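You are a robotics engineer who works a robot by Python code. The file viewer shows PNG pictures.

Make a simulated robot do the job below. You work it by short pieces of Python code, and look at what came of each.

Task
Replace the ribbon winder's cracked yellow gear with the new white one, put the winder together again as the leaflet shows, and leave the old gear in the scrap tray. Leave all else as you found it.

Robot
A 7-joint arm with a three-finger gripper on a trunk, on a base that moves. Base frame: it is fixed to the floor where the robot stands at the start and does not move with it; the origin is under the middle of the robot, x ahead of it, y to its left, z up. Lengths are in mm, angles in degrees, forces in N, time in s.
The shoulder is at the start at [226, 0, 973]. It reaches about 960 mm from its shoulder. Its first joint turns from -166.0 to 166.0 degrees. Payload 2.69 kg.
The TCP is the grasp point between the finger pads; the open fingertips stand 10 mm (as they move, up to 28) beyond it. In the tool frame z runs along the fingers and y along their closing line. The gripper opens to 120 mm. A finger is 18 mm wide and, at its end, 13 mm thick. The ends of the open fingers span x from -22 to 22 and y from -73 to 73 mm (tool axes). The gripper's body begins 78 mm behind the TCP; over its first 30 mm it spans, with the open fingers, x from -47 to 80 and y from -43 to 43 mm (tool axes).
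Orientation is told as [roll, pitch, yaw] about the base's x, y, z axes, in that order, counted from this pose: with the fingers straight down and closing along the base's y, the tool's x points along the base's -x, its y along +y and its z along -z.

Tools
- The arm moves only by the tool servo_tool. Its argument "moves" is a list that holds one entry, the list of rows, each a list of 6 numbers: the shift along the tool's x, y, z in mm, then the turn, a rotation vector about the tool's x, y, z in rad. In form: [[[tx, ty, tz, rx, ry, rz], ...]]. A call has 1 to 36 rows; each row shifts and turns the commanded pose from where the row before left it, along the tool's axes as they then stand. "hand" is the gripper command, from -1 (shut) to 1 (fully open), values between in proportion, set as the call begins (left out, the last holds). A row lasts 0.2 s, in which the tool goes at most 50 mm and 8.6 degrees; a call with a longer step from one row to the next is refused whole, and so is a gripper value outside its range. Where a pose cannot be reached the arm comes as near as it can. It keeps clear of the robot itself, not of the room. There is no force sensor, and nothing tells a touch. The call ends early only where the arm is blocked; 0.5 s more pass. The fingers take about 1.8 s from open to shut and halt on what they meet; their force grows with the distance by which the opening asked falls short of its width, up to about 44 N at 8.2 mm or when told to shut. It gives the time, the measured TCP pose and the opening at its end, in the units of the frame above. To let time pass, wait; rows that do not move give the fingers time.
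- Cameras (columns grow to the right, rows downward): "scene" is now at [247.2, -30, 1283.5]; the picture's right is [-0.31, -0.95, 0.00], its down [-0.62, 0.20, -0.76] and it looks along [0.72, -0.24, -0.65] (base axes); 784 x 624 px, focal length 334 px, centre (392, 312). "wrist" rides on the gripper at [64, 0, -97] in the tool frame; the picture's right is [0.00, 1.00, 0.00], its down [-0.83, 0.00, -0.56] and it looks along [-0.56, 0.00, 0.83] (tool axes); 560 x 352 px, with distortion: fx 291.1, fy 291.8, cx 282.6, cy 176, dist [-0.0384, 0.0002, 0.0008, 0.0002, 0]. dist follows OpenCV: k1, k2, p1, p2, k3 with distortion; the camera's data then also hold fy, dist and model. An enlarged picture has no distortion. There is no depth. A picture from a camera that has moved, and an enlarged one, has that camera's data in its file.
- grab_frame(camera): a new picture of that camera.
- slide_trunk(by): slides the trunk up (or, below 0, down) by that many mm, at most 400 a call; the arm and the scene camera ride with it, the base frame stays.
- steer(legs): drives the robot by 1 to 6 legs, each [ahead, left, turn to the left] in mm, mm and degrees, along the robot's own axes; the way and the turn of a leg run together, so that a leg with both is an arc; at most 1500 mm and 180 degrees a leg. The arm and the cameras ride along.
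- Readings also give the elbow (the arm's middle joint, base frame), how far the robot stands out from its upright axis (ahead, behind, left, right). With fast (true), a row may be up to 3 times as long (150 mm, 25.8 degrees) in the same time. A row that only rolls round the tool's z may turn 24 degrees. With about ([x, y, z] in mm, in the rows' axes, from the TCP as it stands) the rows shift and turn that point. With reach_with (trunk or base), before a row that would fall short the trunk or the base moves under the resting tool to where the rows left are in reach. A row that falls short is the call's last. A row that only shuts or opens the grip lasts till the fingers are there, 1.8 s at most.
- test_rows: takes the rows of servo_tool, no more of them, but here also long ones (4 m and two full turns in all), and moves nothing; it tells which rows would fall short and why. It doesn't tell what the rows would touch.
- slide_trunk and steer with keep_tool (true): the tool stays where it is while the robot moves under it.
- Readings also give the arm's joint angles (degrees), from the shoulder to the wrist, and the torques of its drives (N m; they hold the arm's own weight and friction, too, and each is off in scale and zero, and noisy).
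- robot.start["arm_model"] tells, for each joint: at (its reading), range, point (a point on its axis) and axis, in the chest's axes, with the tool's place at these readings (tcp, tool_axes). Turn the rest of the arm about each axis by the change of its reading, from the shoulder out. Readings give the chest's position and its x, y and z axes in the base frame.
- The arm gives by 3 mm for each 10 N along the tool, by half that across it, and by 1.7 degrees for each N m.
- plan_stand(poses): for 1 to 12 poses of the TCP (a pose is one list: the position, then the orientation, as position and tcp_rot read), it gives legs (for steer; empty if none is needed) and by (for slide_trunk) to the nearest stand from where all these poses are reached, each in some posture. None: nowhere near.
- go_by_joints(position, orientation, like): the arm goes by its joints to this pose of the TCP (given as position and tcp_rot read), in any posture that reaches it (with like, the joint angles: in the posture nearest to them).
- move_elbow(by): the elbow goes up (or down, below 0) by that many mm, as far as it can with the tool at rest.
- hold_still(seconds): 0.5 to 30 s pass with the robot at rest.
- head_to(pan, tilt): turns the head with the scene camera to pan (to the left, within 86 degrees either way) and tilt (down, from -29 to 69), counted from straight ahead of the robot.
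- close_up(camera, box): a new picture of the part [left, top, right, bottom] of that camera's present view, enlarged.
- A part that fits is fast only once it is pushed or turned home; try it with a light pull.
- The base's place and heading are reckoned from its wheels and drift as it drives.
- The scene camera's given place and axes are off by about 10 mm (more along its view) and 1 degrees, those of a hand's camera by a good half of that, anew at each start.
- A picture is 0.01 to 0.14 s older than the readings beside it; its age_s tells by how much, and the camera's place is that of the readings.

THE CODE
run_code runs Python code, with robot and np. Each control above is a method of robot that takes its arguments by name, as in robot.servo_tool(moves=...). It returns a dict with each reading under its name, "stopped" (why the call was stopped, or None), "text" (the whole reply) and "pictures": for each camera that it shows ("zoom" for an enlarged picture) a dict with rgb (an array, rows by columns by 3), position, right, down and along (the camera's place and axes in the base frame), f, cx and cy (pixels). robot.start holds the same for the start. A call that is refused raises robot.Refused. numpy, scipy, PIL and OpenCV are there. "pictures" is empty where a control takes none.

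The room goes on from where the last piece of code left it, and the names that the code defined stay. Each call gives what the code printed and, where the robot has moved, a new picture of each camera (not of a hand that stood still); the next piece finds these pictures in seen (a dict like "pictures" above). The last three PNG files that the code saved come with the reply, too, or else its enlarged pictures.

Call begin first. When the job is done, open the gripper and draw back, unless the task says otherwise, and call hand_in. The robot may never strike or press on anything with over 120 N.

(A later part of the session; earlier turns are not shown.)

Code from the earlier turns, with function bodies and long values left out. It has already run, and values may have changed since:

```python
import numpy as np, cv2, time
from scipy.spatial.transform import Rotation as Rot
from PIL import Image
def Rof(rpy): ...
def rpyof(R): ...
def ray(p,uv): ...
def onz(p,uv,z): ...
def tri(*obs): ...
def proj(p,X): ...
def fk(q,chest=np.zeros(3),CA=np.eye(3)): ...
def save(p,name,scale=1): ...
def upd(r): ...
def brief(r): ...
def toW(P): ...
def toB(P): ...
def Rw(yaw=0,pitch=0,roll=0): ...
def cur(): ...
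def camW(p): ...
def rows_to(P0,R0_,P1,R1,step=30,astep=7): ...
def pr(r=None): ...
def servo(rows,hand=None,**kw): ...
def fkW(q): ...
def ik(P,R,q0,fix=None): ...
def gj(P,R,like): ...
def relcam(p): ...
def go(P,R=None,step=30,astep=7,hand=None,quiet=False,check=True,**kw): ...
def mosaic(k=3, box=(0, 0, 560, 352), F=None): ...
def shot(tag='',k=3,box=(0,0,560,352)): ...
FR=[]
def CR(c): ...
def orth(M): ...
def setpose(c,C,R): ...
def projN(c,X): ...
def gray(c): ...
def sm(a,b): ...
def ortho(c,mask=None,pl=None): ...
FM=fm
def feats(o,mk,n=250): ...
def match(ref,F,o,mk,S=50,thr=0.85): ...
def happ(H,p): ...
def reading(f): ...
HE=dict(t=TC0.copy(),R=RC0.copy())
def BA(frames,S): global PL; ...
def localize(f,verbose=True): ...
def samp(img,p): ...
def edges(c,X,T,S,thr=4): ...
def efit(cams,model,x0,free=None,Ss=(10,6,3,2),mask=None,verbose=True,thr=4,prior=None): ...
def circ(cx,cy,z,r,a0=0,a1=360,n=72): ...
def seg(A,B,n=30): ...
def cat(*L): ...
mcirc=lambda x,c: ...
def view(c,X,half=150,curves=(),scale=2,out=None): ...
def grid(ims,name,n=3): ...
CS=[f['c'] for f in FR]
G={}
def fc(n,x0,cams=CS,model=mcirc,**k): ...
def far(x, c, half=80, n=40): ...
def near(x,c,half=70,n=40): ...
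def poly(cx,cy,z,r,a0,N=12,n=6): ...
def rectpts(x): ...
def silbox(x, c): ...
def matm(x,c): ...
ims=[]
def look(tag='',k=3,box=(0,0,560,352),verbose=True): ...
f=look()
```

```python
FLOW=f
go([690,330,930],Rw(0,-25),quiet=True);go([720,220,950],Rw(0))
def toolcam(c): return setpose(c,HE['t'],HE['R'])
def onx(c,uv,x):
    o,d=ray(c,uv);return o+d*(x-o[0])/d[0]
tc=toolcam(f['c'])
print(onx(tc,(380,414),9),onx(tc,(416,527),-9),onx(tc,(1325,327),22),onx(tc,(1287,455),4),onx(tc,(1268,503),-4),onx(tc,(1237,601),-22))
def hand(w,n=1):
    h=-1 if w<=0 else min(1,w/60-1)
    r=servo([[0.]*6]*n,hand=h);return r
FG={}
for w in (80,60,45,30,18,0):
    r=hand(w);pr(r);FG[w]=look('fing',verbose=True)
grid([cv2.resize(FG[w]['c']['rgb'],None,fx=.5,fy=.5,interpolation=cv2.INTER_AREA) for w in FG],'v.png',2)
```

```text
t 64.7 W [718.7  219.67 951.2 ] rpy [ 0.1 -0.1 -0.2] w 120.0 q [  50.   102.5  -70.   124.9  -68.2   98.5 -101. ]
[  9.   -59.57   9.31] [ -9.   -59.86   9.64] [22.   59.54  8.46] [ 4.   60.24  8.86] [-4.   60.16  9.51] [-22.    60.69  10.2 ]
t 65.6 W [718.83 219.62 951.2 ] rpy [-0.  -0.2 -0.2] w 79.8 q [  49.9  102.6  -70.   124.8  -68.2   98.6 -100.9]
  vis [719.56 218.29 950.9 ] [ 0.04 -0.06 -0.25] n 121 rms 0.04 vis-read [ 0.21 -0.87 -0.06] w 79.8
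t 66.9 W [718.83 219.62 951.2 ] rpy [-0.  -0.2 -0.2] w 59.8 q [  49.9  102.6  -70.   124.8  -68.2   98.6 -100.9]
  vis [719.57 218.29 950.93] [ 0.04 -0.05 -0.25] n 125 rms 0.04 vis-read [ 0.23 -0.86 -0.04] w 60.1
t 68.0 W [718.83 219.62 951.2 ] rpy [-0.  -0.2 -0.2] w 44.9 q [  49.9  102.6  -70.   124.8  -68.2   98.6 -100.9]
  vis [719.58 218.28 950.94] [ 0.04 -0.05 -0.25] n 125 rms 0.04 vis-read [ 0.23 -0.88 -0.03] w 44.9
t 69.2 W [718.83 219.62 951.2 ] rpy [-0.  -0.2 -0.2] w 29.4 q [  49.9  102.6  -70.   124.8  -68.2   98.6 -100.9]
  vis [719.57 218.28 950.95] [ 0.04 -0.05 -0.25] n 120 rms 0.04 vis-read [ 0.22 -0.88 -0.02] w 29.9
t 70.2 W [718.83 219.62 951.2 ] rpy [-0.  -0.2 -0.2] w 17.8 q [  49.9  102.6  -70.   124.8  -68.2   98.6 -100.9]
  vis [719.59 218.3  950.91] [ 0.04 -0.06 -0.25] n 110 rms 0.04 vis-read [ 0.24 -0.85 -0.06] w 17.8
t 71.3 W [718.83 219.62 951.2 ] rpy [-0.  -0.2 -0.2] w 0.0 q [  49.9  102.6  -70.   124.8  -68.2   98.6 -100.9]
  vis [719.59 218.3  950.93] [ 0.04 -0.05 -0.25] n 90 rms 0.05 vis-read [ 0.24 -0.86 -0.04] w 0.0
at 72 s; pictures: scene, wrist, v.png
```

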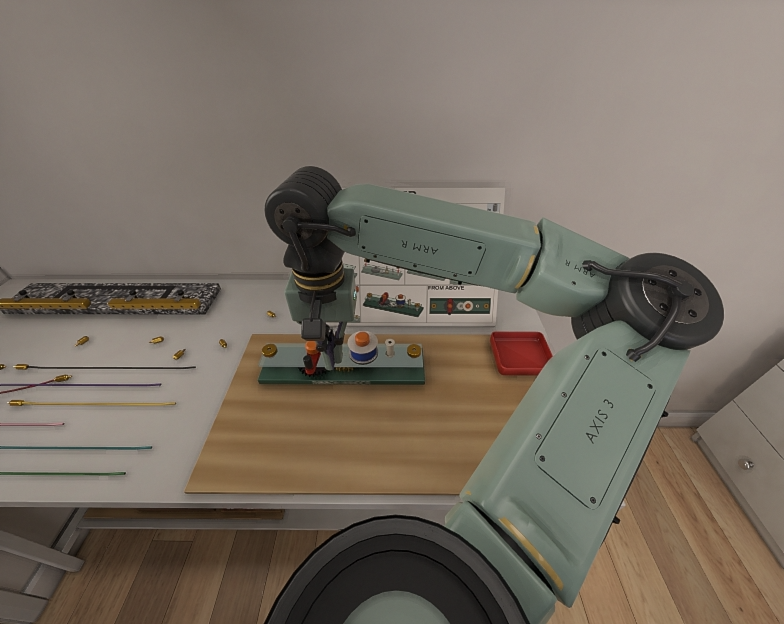

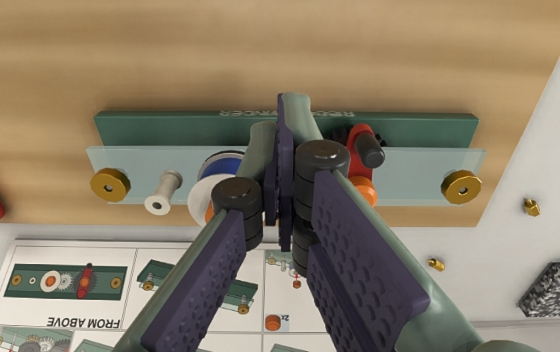

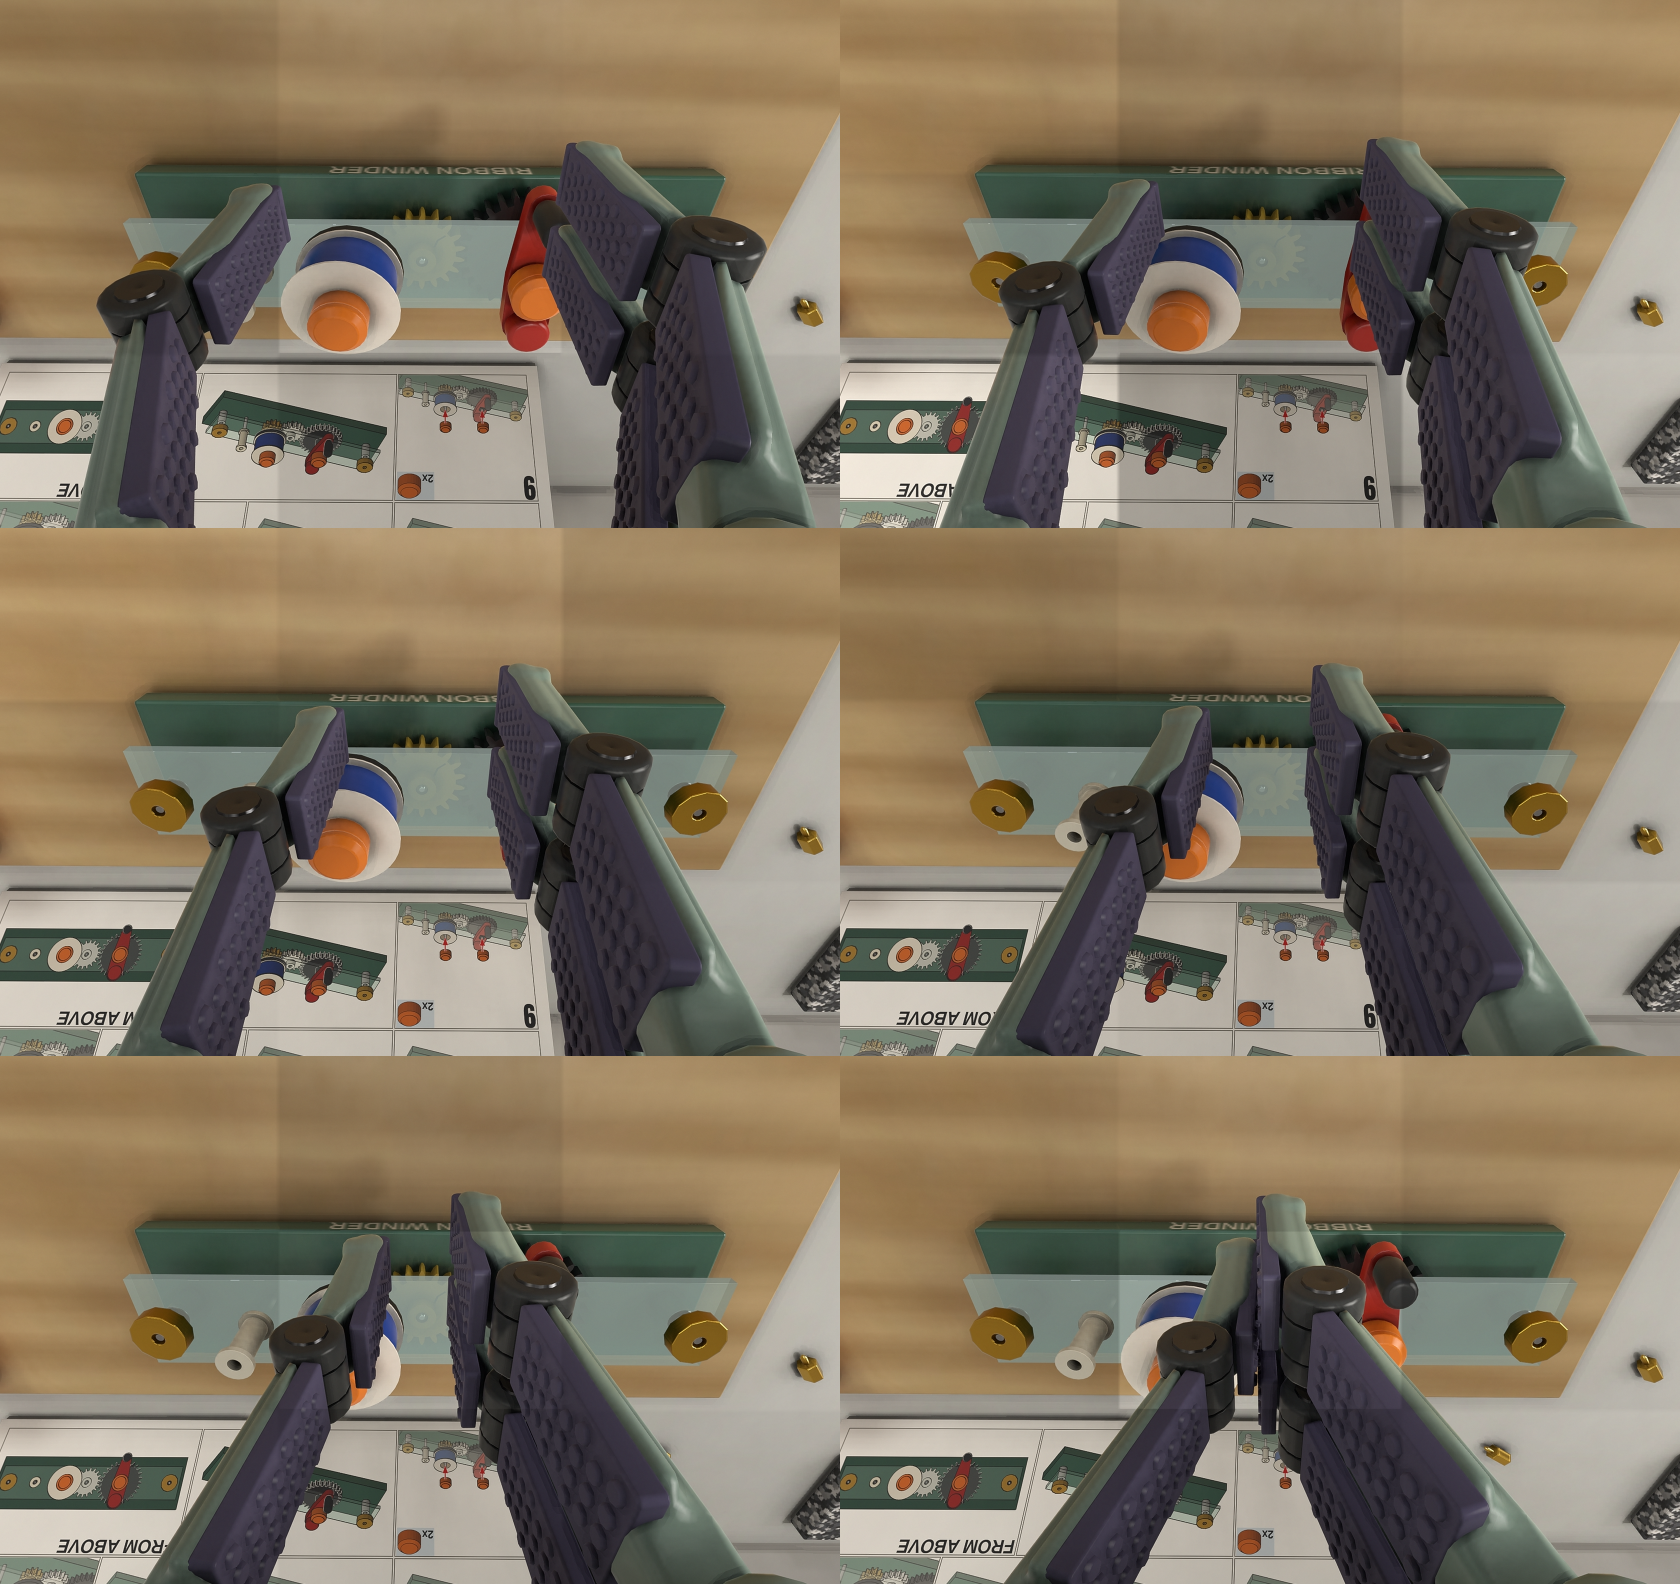

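```python
for w,a,b in [(80,(562,372),(1136,287)),(60,(634,364),(1058,279)),(45,(686,362),(1002,276)),(30,(738,360),(948,274)),(18,(776,362),(904,275)),(0,(832,366),(840,279))]:
    print(w,onx(tc,a,9),onx(tc,b,22))
hand(120)
go([690,-120,930],Rw(0));f=look();save(f['c'],'m1.png');FW1=f
go([690,-60,890],Rw(-60,-25));f=look();save(f['c'],'m2.png');FW2=f
```

```text
80 [  9.   -39.55  22.99] [22.   40.43 22.85]
60 [  9.   -29.83  26.  ] [22.   30.49 26.01]
45 [  9.   -22.35  26.86] [22.   22.91 27.15]
30 [  9.   -14.78  27.72] [22.   15.45 27.87]
18 [ 9.   -9.1  27.07] [22.    9.25 27.3 ]
0 [ 9.   -0.82 25.74] [22.    0.34 25.39]
t 76.7 W [ 689.85 -122.58  930.8 ] rpy [-0.1  0.  -0.1] w 120.0 q [  97.4   97.3  -72.8  119.   -75.1  101.2 -155.6]
  vis [ 692.05 -120.31  930.54] [-0.24 -0.02 -0.12] n 45 rms 0.04 vis-read [ 0.78  1.52 -0.18] w 120.0
t 79.6 W [690.42 -57.96 891.3 ] rpy [  0.  -25.1 -59.7] w 120.0 q [ 93.6 106.  -79.5 142.5 -95.6  92.2 -70. ]
  vis [689.93 -57.95 890.47] [ -0.12 -24.94 -59.58] n 0 rms 0.00 vis-read [0. 0. 0.] w 120.0
at 80 s; pictures: scene, wrist, m1.png, m2.png
```

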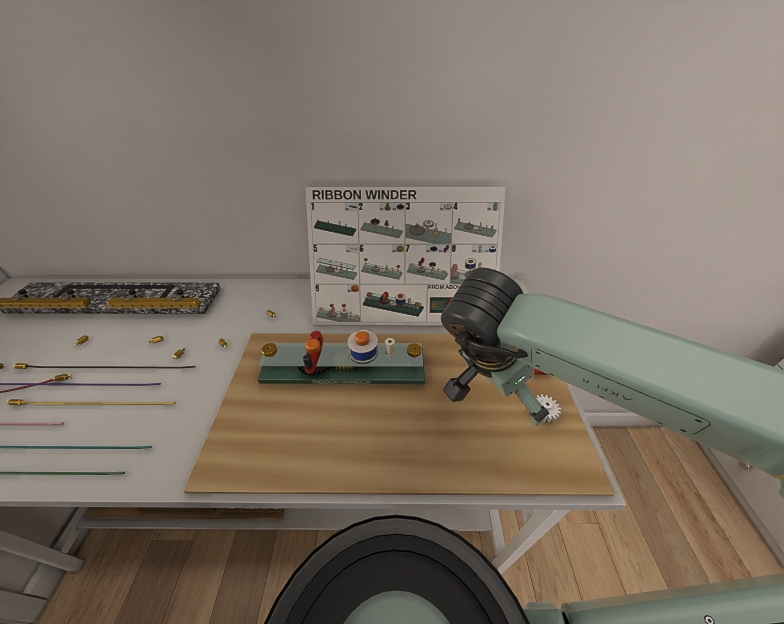

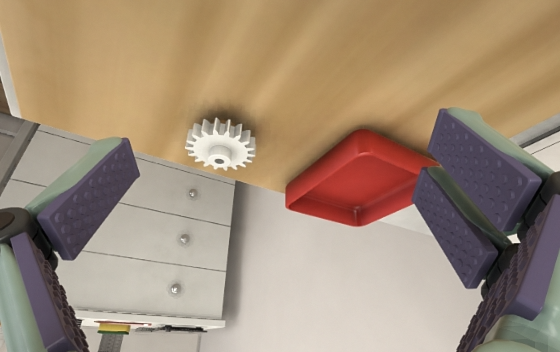

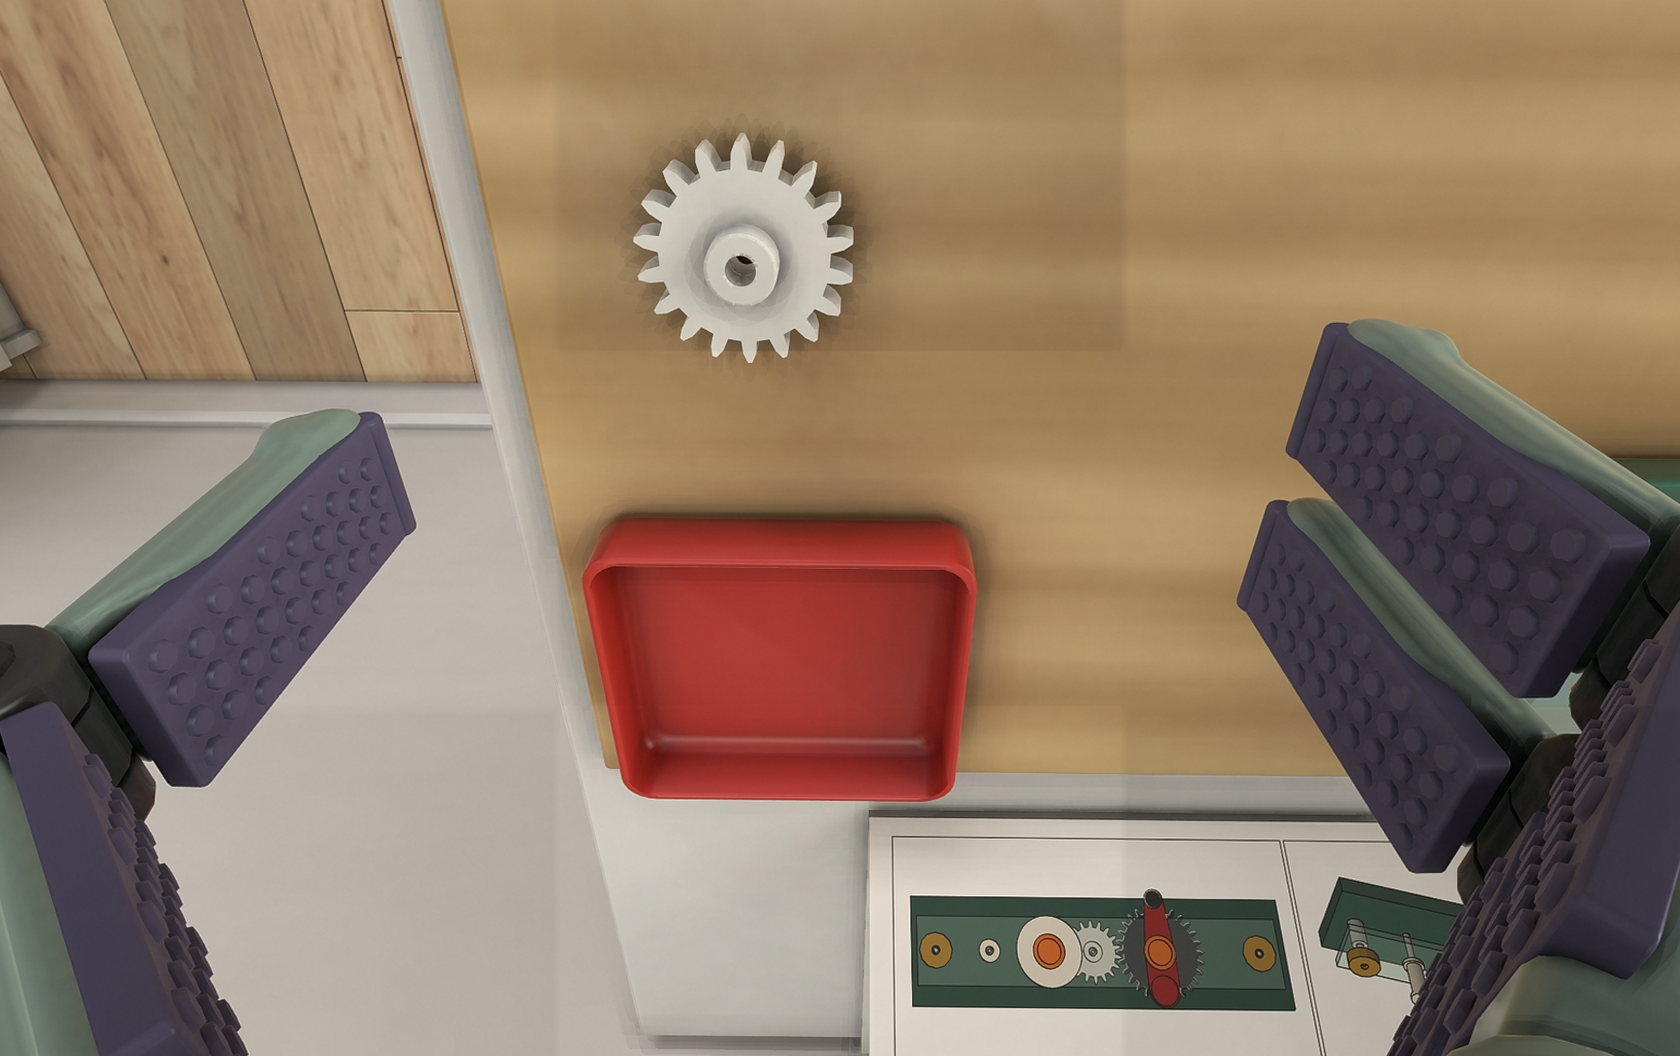

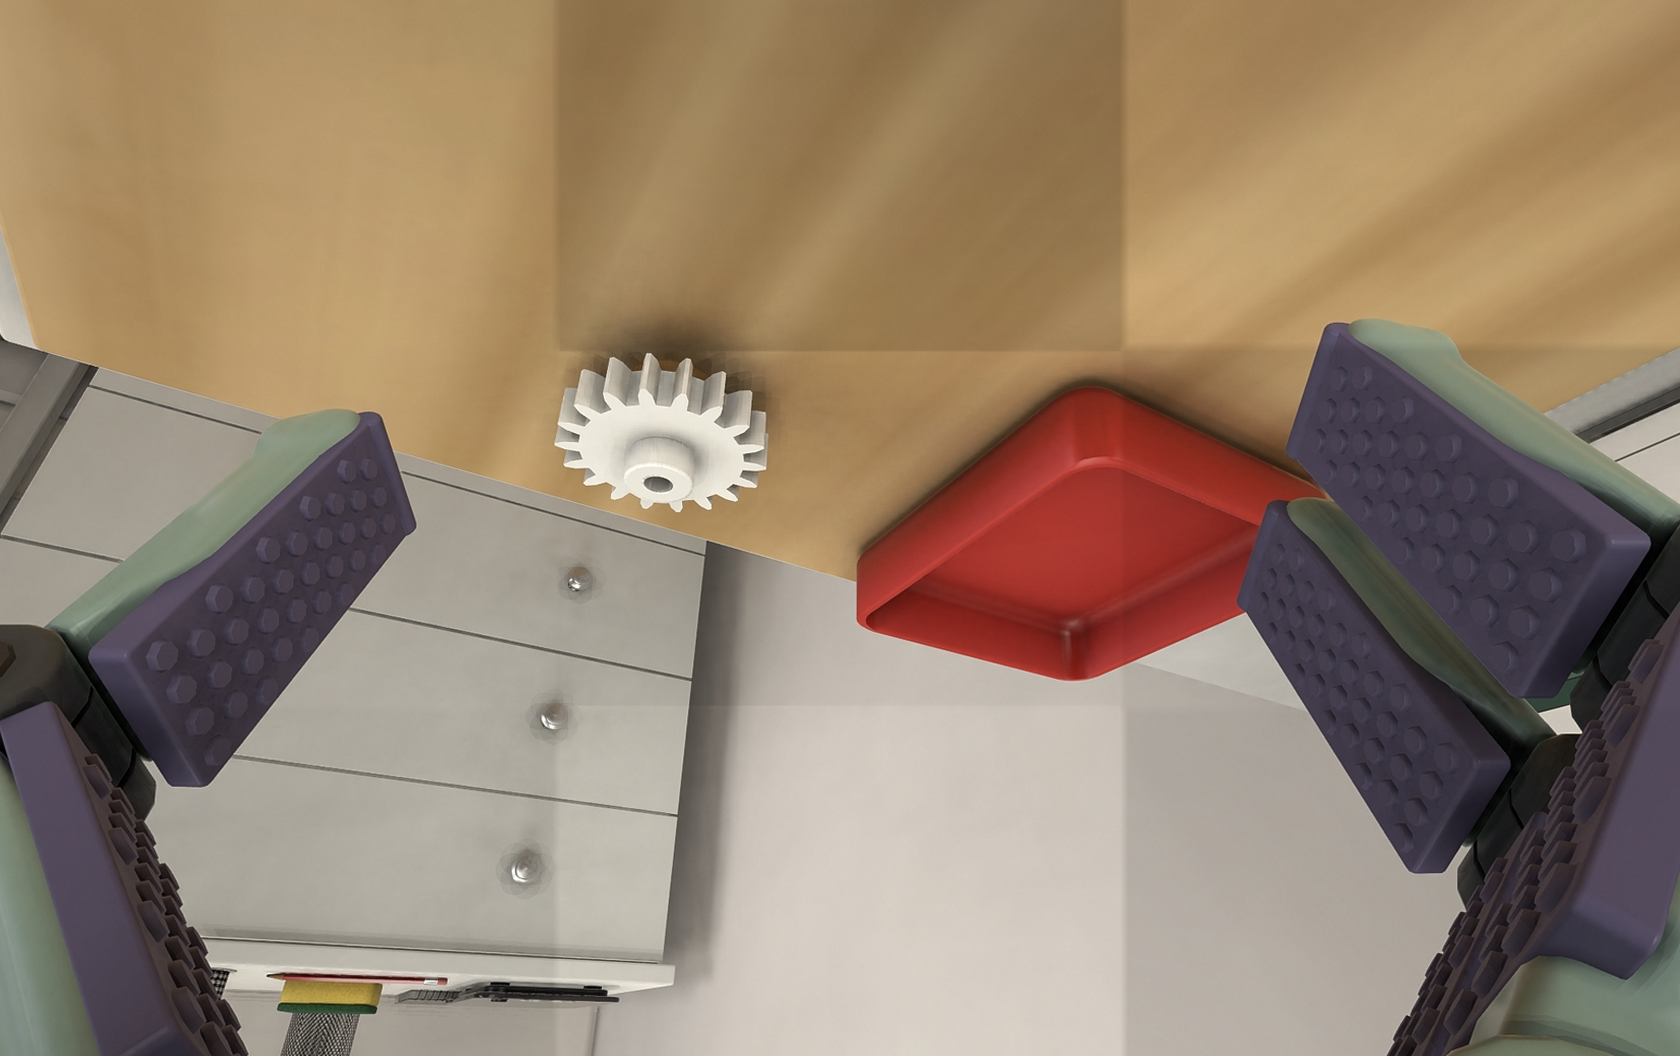

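```python
def tipz(w): return float(np.interp(w,[0,18,30,45,60,80,120],[25.6,27.2,27.8,27.3,26.0,22.9,9.6]))
go([700,-40,960],Rw(0),quiet=True)
go([792,181,960],Rw(0),hand=44/60-1)
LB=(0,176,560,352)
def rel(d,rv=(0,0,0),R=None,n=1,hand=None):
    R=cur()[1] if R is None else R
    row=list(map(float,R.T@np.array(d,float)/n))+list(map(float,R.T@np.radians(np.array(rv,float))/n))
    return servo([row]*n,hand)
t=time.time();f0=look(k=2,box=LB);print(time.time()-t)
for d in ([0,0,0],[.5,0,0],[.5,0,0],[.5,0,0],[-.5,0,0],[-.5,0,0],[0,.5,0],[0,.5,0],[0,.5,0],[0,-1,0],[0,0,-.5],[0,0,-.5],[0,0,-5],[0,0,-5],[0,0,5]):
    rel(d);f=look(k=2,box=LB,verbose=False);print(d,f['Pv']-f0['Pv'],rpyof(f['Rv']),f['n'],f['q']);f0=f
```

```text
t 84.7 W [793.46 181.53 959.  ] rpy [-0.2 -0.1 -0.2] w 43.6 q [  52.6  109.5  -77.   112.4  -67.2   93.9 -116.9]
  vis [792.96 179.97 959.17] [-0.01 -0.21 -0.17] n 179 rms 0.04 vis-read [-0.67 -0.71  0.4 ] w 43.6
2.1754040718078613
[0, 0, 0] [-0.01 -0.07  0.01] [-0.01 -0.2  -0.17] 179 [  52.7  109.5  -77.   112.5  -67.2   93.8 -116.9]
[0.5, 0, 0] [-0.    0.02  0.01] [-0.01 -0.2  -0.17] 179 [  52.7  109.5  -77.   112.5  -67.2   93.8 -116.9]
[0.5, 0, 0] [ 1.01 -0.03 -0.01] [-0.01 -0.19 -0.17] 180 [  52.6  109.5  -77.1  112.3  -67.3   93.9 -117. ]
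[0.5, 0, 0] [-0.02  0.01  0.02] [-0.01 -0.2  -0.17] 180 [  52.6  109.5  -77.1  112.3  -67.3   93.9 -117. ]
[-0.5, 0, 0] [ 0.   -0.01  0.01] [-0.01 -0.2  -0.17] 180 [  52.6  109.5  -77.1  112.3  -67.3   93.9 -117. ]
[-0.5, 0, 0] [-1.03  0.01 -0.02] [-0.01 -0.21 -0.17] 179 [  52.7  109.5  -77.   112.5  -67.2   93.8 -116.9]
[0, 0.5, 0] [0.04 0.96 0.01] [-0.02 -0.2  -0.18] 180 [  52.5  109.5  -77.   112.5  -67.2   93.8 -116.8]
[0, 0.5, 0] [-0.03  0.02 -0.02] [-0.01 -0.2  -0.17] 180 [  52.5  109.5  -77.   112.5  -67.2   93.8 -116.8]
[0, 0.5, 0] [0.03 0.99 0.02] [-0.02 -0.2  -0.18] 180 [  52.4  109.5  -77.   112.4  -67.2   93.8 -116.7]
[0, -1, 0] [-0.04 -1.03 -0.01] [-0.01 -0.2  -0.17] 180 [  52.5  109.5  -77.   112.5  -67.2   93.8 -116.8]
[0, 0, -0.5] [0.02 0.   0.02] [-0.01 -0.2  -0.17] 180 [  52.5  109.5  -77.   112.5  -67.2   93.8 -116.8]
[0, 0, -0.5] [-0.02  0.01 -1.03] [-0.01 -0.2  -0.17] 180 [  52.6  109.4  -77.1  112.5  -67.3   93.8 -116.8]
[0, 0, -5] [-0.02  0.06 -4.86] [-0.   -0.2  -0.17] 173 [  52.6  109.1  -77.6  112.9  -67.8   93.4 -116.6]
[0, 0, -5] [ 0.06 -0.02 -4.73] [-0.01 -0.2  -0.17] 163 [  52.6  108.8  -78.   113.2  -68.3   93.  -116.5]
[0, 0, 5] [-0.01  0.03  4.83] [-0.01 -0.2  -0.17] 173 [  52.5  109.1  -77.5  112.9  -67.8   93.4 -116.6]
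at 99 s; pictures: scene, wrist, 420_zoom.png, 423_zoom.png, 424_zoom.png
```

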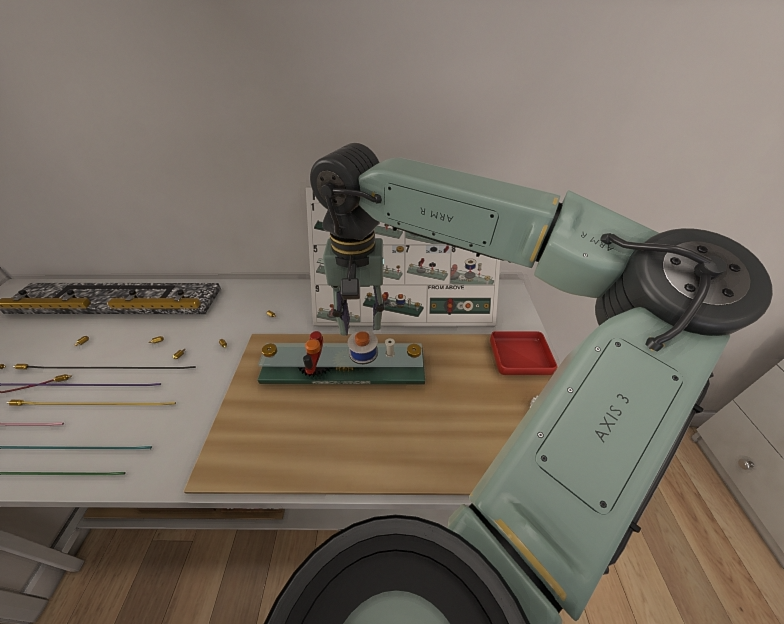

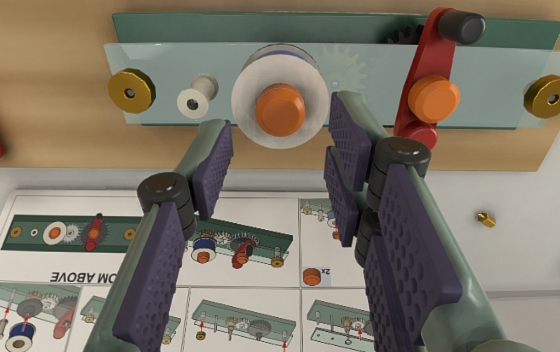

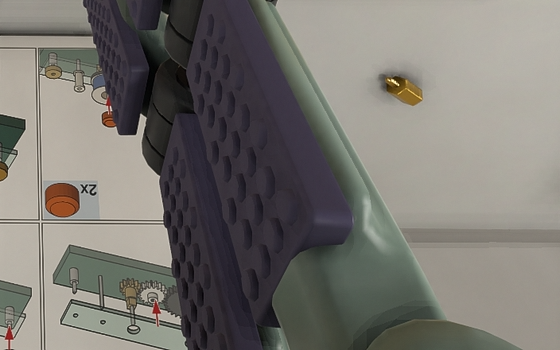

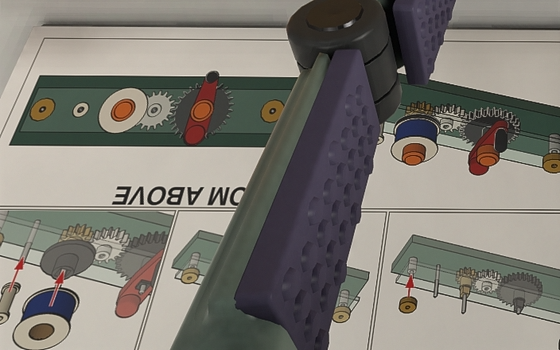

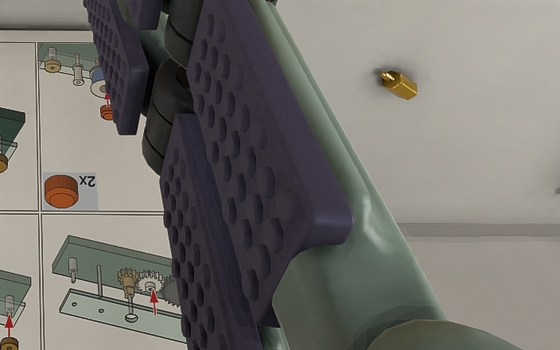

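```python
LAST={}
def qlook(v=False,box=LB,k=2):
    f=look(k=k,box=box,verbose=v);FR.pop();LAST['f']=f;return f
def rerr(R,f): return Rot.from_matrix(R@f['Rv'].T).as_rotvec(degrees=True)
def nudge(d,rv=(0,0,0),up=1.5):
    R=cur()[1];u=np.array([0,0,up]);rv=np.radians(np.array(rv,float))
    R2=Rot.from_rotvec(rv).as_matrix()@R
    return servo([list(map(float,R.T@(np.array(d)+u)))+list(map(float,R.T@rv)),list(map(float,R2.T@-u))+[0.,0,0]])
def fine(P,R,tol=0.15,rtol=0.08,n=4,up=1.5,**k):
    P=np.array(P,float)
    for i in range(n+1):
        f=qlook(**k);e=P-f['Pv'];er=rerr(R,f)
        if f['n']==0: print('  no visual fix');break
        if (np.abs(e[:2]).max()<tol and abs(e[2])<2*tol and np.abs(er).max()<rtol) or i==n: break
        if np.linalg.norm(e)>8: raise RuntimeError('far off %s'%e)
        nudge(e,er,up)
    print('  fine',f['Pv'],rpyof(f['Rv']),'err',e,'it',i,'n',f['n'],'w',f['w']);return f
def vmove(P,step=5,f=None):
    f=f or LAST['f'];d=np.array(P,float)-f['Pv'];n=int(max(1,np.ceil(np.linalg.norm(d)/step)))
    r=rel(d,R=f['Rv'],n=n)
    if r.get('stopped'): pr(r)
    return r
def show(name='m1.png',box=(140,0,420,264),k=3,v=True):
    f=look(k=k,box=(0,0,560,352),verbose=v);c=f['c'];s=c['f']/291.1;LAST['f']=f
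    Image.fromarray(c['rgb'][int(box[1]*s):int(box[3]*s),int(box[0]*s):int(box[2]*s)]).save(name);return f
PS=np.array([792.1,181.15]);PC=np.array([792.45,276.05]);PR=np.array([791.8,130.35]);PNR=np.array([791.65,84.43]);PNL=np.array([793.05,360.85])
fine([PS[0],PS[1]-.5,940],Rw(0));vmove([PS[0],PS[1]-.5,917]);fine([PS[0],PS[1]-.5,917],Rw(0))
f=show()
```

```text
Traceback (most recent call last):
  File "code28", line 28, in <module>
    fine([PS[0],PS[1]-.5,940],Rw(0));vmove([PS[0],PS[1]-.5,917]);fine([PS[0],PS[1]-.5,917],Rw(0))
    ~~~~^^^^^^^^^^^^^^^^^^^^^^^^^^^^
  File "code28", line 16, in fine
    if np.linalg.norm(e)>8: raise RuntimeError('far off %s'%e)
                            ^^^^^^^^^^^^^^^^^^^^^^^^^^^^^^^^^^
RuntimeError: far off [ -0.85  -0.27 -13.38]
at 100 s; pictures: scene, wrist, 427_zoom.png, 428_zoom.png
```

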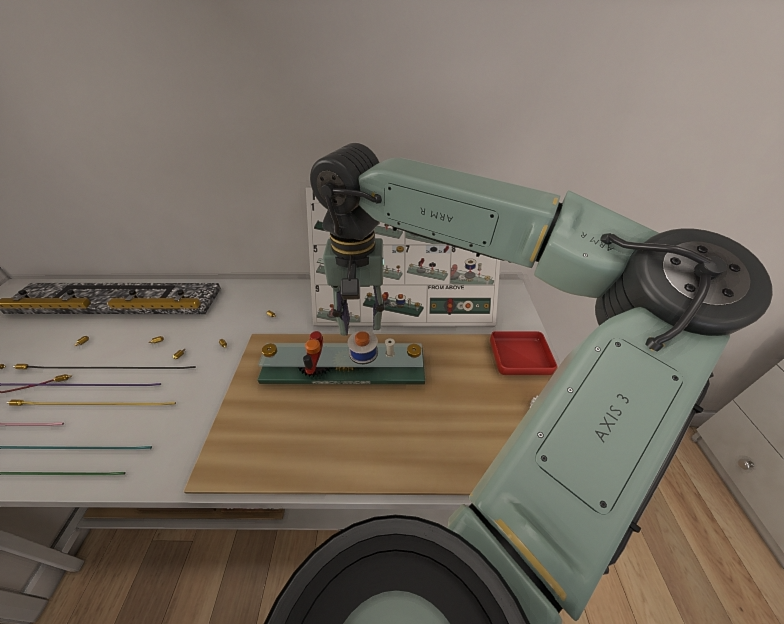

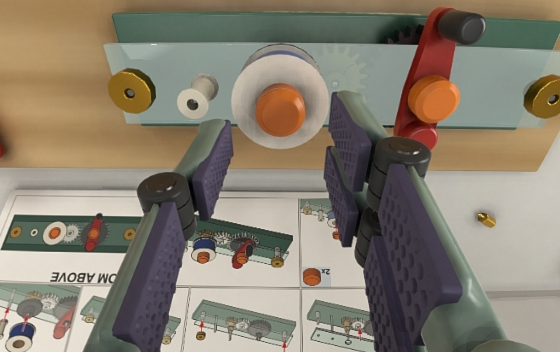

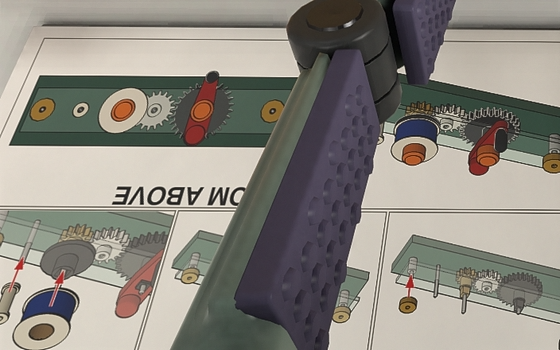

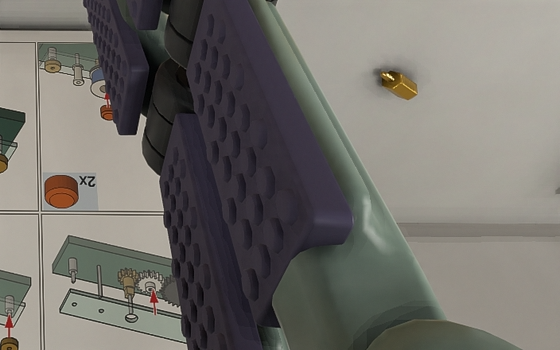

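```python
vmove([PS[0],PS[1]-.5,940]);fine([PS[0],PS[1]-.5,940],Rw(0));vmove([PS[0],PS[1]-.5,917]);fine([PS[0],PS[1]-.5,917],Rw(0))
f=show()
```

```text
fine [791.91 180.49 939.5 ] [-0.02 -0.2  -0.17] err [0.19 0.16 0.5 ] it 4 n 139 w 43.6
  fine [791.97 180.67 916.64] [-0.01 -0.19  0.34] err [ 0.13 -0.02  0.36] it 4 n 106 w 43.6
  vis [792.02 180.71 916.63] [-0.01 -0.2   0.33] n 106 rms 0.05 vis-read [-0.66  0.6   0.28] w 43.6
at 113 s; pictures: scene, wrist, m1.png
```

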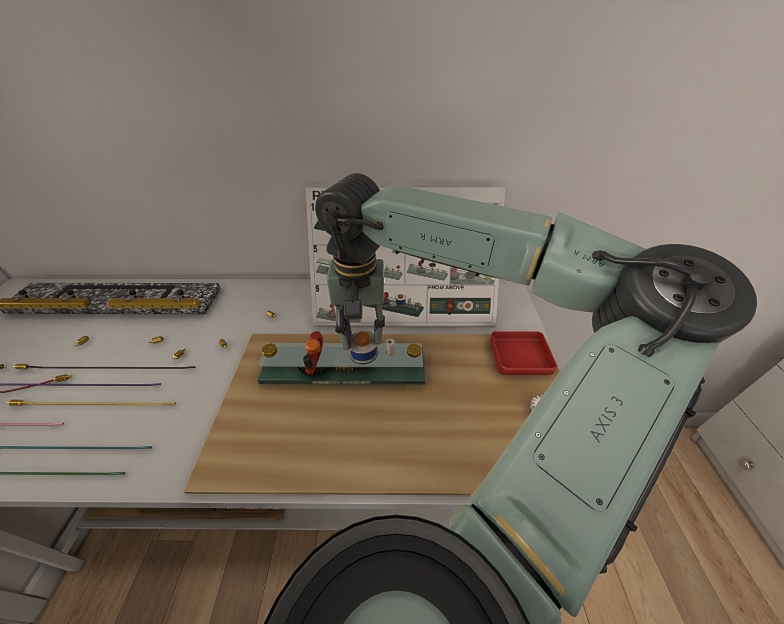

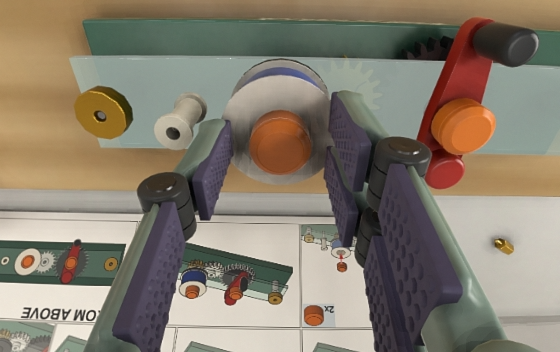

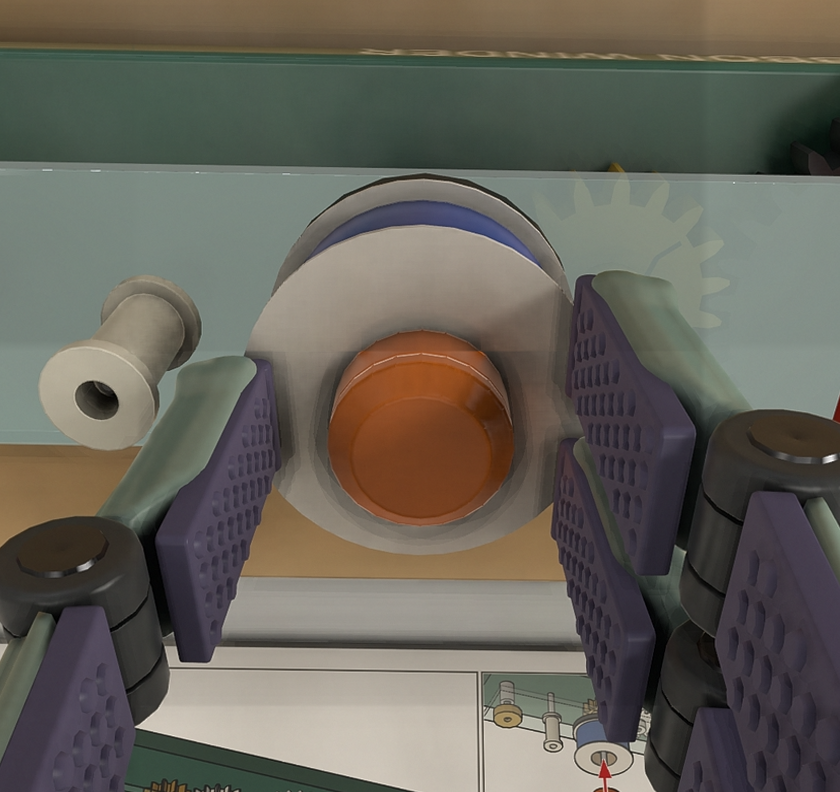

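```python
rel([0,0,20],n=2);f0=qlook(True)
def tst(name,fn):
    global f0
    fn();f=qlook();print(name,f['Pv']-f0['Pv'],'abs',f['Pv'],rpyof(f['Rv']));f0=f
for i in range(5): tst('y.3 wig',lambda:nudge([0,.3,0]))
for i in range(3): tst('x1.3',lambda:rel([1.3,0,0]))
for i in range(3): tst('x-1.3,z3',lambda:rel([-1.3,0,3*(-1)**i]))
for i in range(4): tst('pitch.2',lambda:rel([0,0,0],[0,.2,0]))
tst('pitch-.8',lambda:rel([0,0,0],[0,-.8,0]))
Image.new('RGB',(8,8)).save('x.png')
```

```text
vis [792.81 180.62 937.06] [-0.02 -0.2   0.33] n 136 rms 0.03 vis-read [-0.15 -0.4   0.36] w 43.6
y.3 wig [-0.08  0.02 -0.04] abs [792.74 180.64 937.02] [-0.01 -0.19  0.34]
y.3 wig [-0.    0.84 -0.11] abs [792.73 181.47 936.91] [-0.01 -0.2   0.34]
y.3 wig [-0.06 -0.03 -0.  ] abs [792.68 181.44 936.9 ] [-0.01 -0.19  0.33]
y.3 wig [-0.06  0.01 -0.02] abs [792.62 181.45 936.89] [-0.01 -0.19  0.34]
y.3 wig [-0.04  0.37  0.33] abs [792.58 181.82 937.22] [-0.01 -0.2   0.34]
x1.3 [ 1.45 -0.06 -0.32] abs [794.03 181.76 936.9 ] [-0.01 -0.2   0.33]
x1.3 [ 1.02 -0.01 -0.01] abs [795.05 181.75 936.89] [-0.01 -0.19  0.33]
x1.3 [1.41 0.   0.03] abs [796.47 181.75 936.92] [-0.02 -0.2   0.33]
x-1.3,z3 [-1.47  0.    2.4 ] abs [795.   181.76 939.32] [-0.02 -0.2   0.33]
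x-1.3,z3 [-1.45  0.06 -2.39] abs [793.54 181.82 936.93] [-0.01 -0.2   0.33]
x-1.3,z3 [-1.48  0.04  2.45] abs [792.06 181.86 939.37] [-0.02 -0.2   0.33]
pitch.2 [ 0.02  0.02 -0.03] abs [792.08 181.88 939.34] [-0.01 -0.2   0.33]
pitch.2 [ 0.12  0.01 -0.01] abs [792.2  181.89 939.33] [-0.01  0.31  0.33]
pitch.2 [-0.02 -0.01  0.03] abs [792.18 181.87 939.36] [-0.01  0.31  0.33]
pitch.2 [ 0.07 -0.03  0.55] abs [792.25 181.85 939.91] [-0.01  0.8   0.33]
pitch-.8 [-0.22 -0.03  0.01] abs [792.03 181.82 939.92] [-0.02 -0.2   0.33]
at 132 s; pictures: scene, wrist, x.png
```

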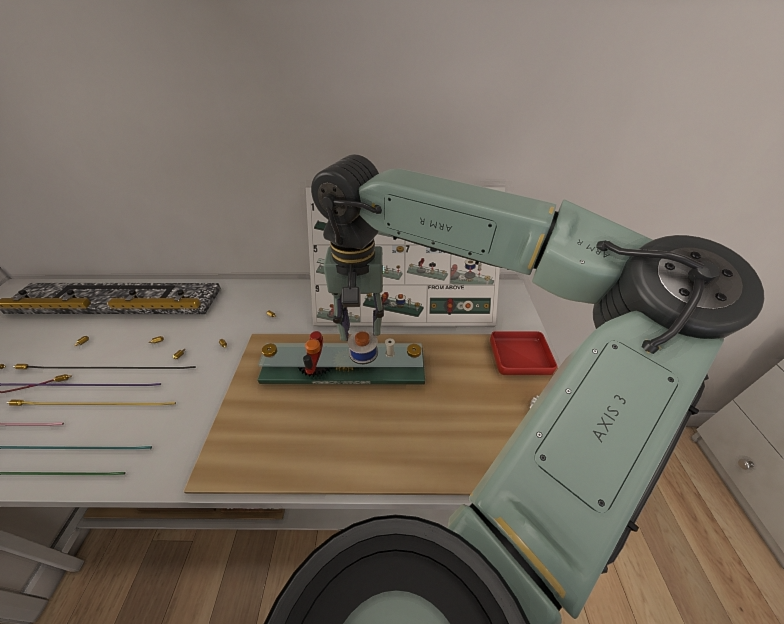

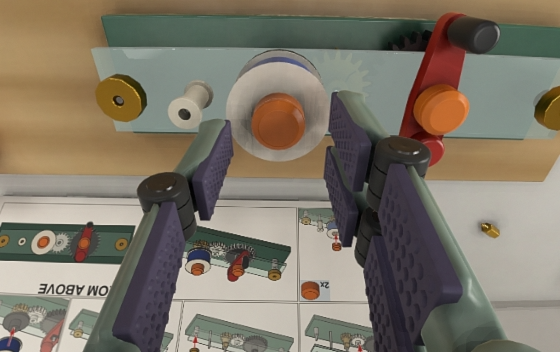

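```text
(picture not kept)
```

```python
def ramp(name,fn,n):
    f0=qlook();out=[]
    for i in range(n):
        fn();out.append(qlook()['Pv']-f0['Pv'])
    print(name);print(np.array(out).T)
def wig(d,w):
    R=Rw(0);w=np.array(w,float)
    return servo([list(map(float,R.T@(np.array(d)+w)))+[0.,0,0],list(map(float,R.T@-w))+[0.,0,0]])
ramp('y -.2 plain',lambda:rel([0,-.2,0],R=Rw(0)),12)
ramp('x +.2 wig xyz',lambda:wig([.2,0,0],[2,2,2]),12)
ramp('x -.2 wig z5',lambda:wig([-.2,0,0],[0,0,5]),12)
Image.new('RGB',(8,8)).save('x.png')
```

```text
y -.2 plain
[[-0.    0.   -0.    0.01 -0.02  0.01  0.01  0.01  0.    0.   -0.03 -0.01]
 [ 0.    0.    0.    0.   -1.01 -1.02 -1.01 -1.01 -1.01 -1.01 -2.02 -2.03]
 [ 0.    0.    0.   -0.    0.01  0.02  0.02  0.02  0.01  0.01 -0.    0.  ]]
x +.2 wig xyz
[[ 0.59  1.16  1.41  0.9   1.52  2.03  2.    1.79  2.57  2.06  2.54  3.31]
 [-0.05  0.51 -0.28 -0.18  0.34  0.39  0.51 -0.26 -0.21  0.41 -0.08  0.04]
 [ 0.48 -0.41 -0.27 -0.12 -0.54 -0.09 -0.11 -0.25 -0.44  0.14  0.25  0.01]]
x -.2 wig z5
[[-0.11 -0.25 -1.   -2.01 -1.99 -1.98 -1.95 -1.93 -1.9  -1.9  -2.96 -2.87]
 [ 0.11  0.11 -0.11 -0.15 -0.16 -0.17 -0.16 -0.14 -0.1  -0.08  0.    0.04]
 [-0.46 -0.62 -0.48  0.08  0.22  0.36  0.37 -0.21  0.41 -0.3  -0.28 -0.12]]
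at 173 s; pictures: scene, wrist, x.png
```

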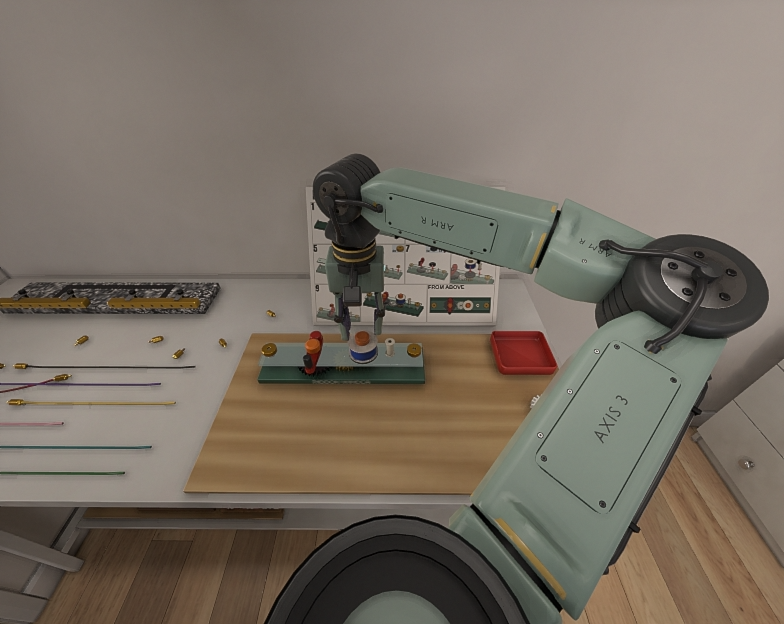

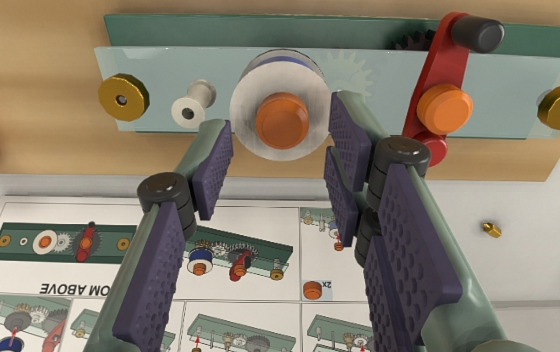

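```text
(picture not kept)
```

```python
rng=np.random.default_rng(0)
def fine(P,R,tol=0.25,ztol=0.6,rtol=0.3,n=10,amp=(1.3,2.4),off=None,**k):
    P=np.array(P,float);cnt=np.zeros(3)
    for i in range(n+1):
        f=qlook(**k)
        e=P-f['Pv'] if off is None else P-(f['Pv']+f['Rv']@off)
        er=rerr(R,f)
        if f['n']==0: print('  no visual fix');break
        bad=np.abs(e)>np.array([tol,tol,ztol]);rb=np.abs(er)>rtol
        if not(bad.any() or rb.any()) or i==n: break
        if np.linalg.norm(e)>8: raise RuntimeError('far off %s'%e)
        d=np.zeros(3);w=np.zeros(3)
        for a in range(3):
            if not bad[a]: continue
            if abs(e[a])>0.8 or a==2: d[a]=e[a]
            else:
                cnt[a]+=1;d[a]=e[a]/(1+0.5*cnt[a]);w[a]=rng.uniform(*amp)*rng.choice([-1,1])
        rv=np.radians(np.where(rb,np.sign(er)*np.maximum(0.5,np.round(np.abs(er)*2)/2),0));Rc=f['Rv'];R2=Rot.from_rotvec(rv).as_matrix()@Rc
        rows=[list(map(float,Rc.T@(d+w)))+list(map(float,Rc.T@rv))]
        if w.any(): rows.append(list(map(float,R2.T@-w))+[0.,0,0])
        servo(rows)
    print('  fine',f['Pv'],rpyof(f['Rv']),'err',e,'it',i,'n',f['n'],'w',f['w']);return f
def basecheck(f):
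    x=efit([f['c']],silbox,G['base'],free=[0,1,5],Ss=(6,4,2),verbose=False);print('  base shift',(x-G['base'])[[0,1,5]]);return x
qlook();vmove([PS[0],PS[1]-.5,917]);fine([PS[0],PS[1]-.5,917],Rw(0),tol=.3)
r=hand(0);pr(r);f=show();FCS0=f
efit([f['c']],mcirc,G['capStop'],free=[0,1,2],Ss=(5,3,2),thr=2)
for i in range(3):
    rel([0,0,2],R=f['Rv']);g=qlook(True)
f=show('m2.png')
```

```text
fine [791.85 180.57 917.38] [-0.01 -0.2  -0.17] err [ 0.25  0.08 -0.38] it 2 n 106 w 43.8
t 178.7 W [791.28 180.24 917.  ] rpy [-0.1 -0.3 -0.2] w 26.3 q [  52.6  106.8  -80.9  115.3  -71.3   90.7 -115.6]
  vis [791.86 180.55 917.33] [-0.06 -0.21 -0.14] n 95 rms 0.08 vis-read [0.01 0.22 0.55] w 26.3
   fit [790.28 181.21 905.97   9.52] inl 45/53 of 72 rms 0.41
  vis [791.84 180.53 917.3 ] [-0.08 -0.18 -0.12] n 94 rms 0.05 vis-read [-0.03  0.18  0.48] w 26.3
  vis [791.26 180.48 921.33] [-0.01 -0.26 -0.18] n 95 rms 0.06 vis-read [-0.8   0.14  0.5 ] w 26.3
  vis [791.46 179.98 923.23] [ 0.08 -0.24 -0.15] n 98 rms 0.07 vis-read [0.25 0.43 0.16] w 26.3
  vis [791.53 179.97 923.23] [ 0.09 -0.24 -0.17] n 98 rms 0.10 vis-read [0.32 0.4  0.12] w 26.3
at 183 s; pictures: scene, wrist, m1.png, m2.png
```

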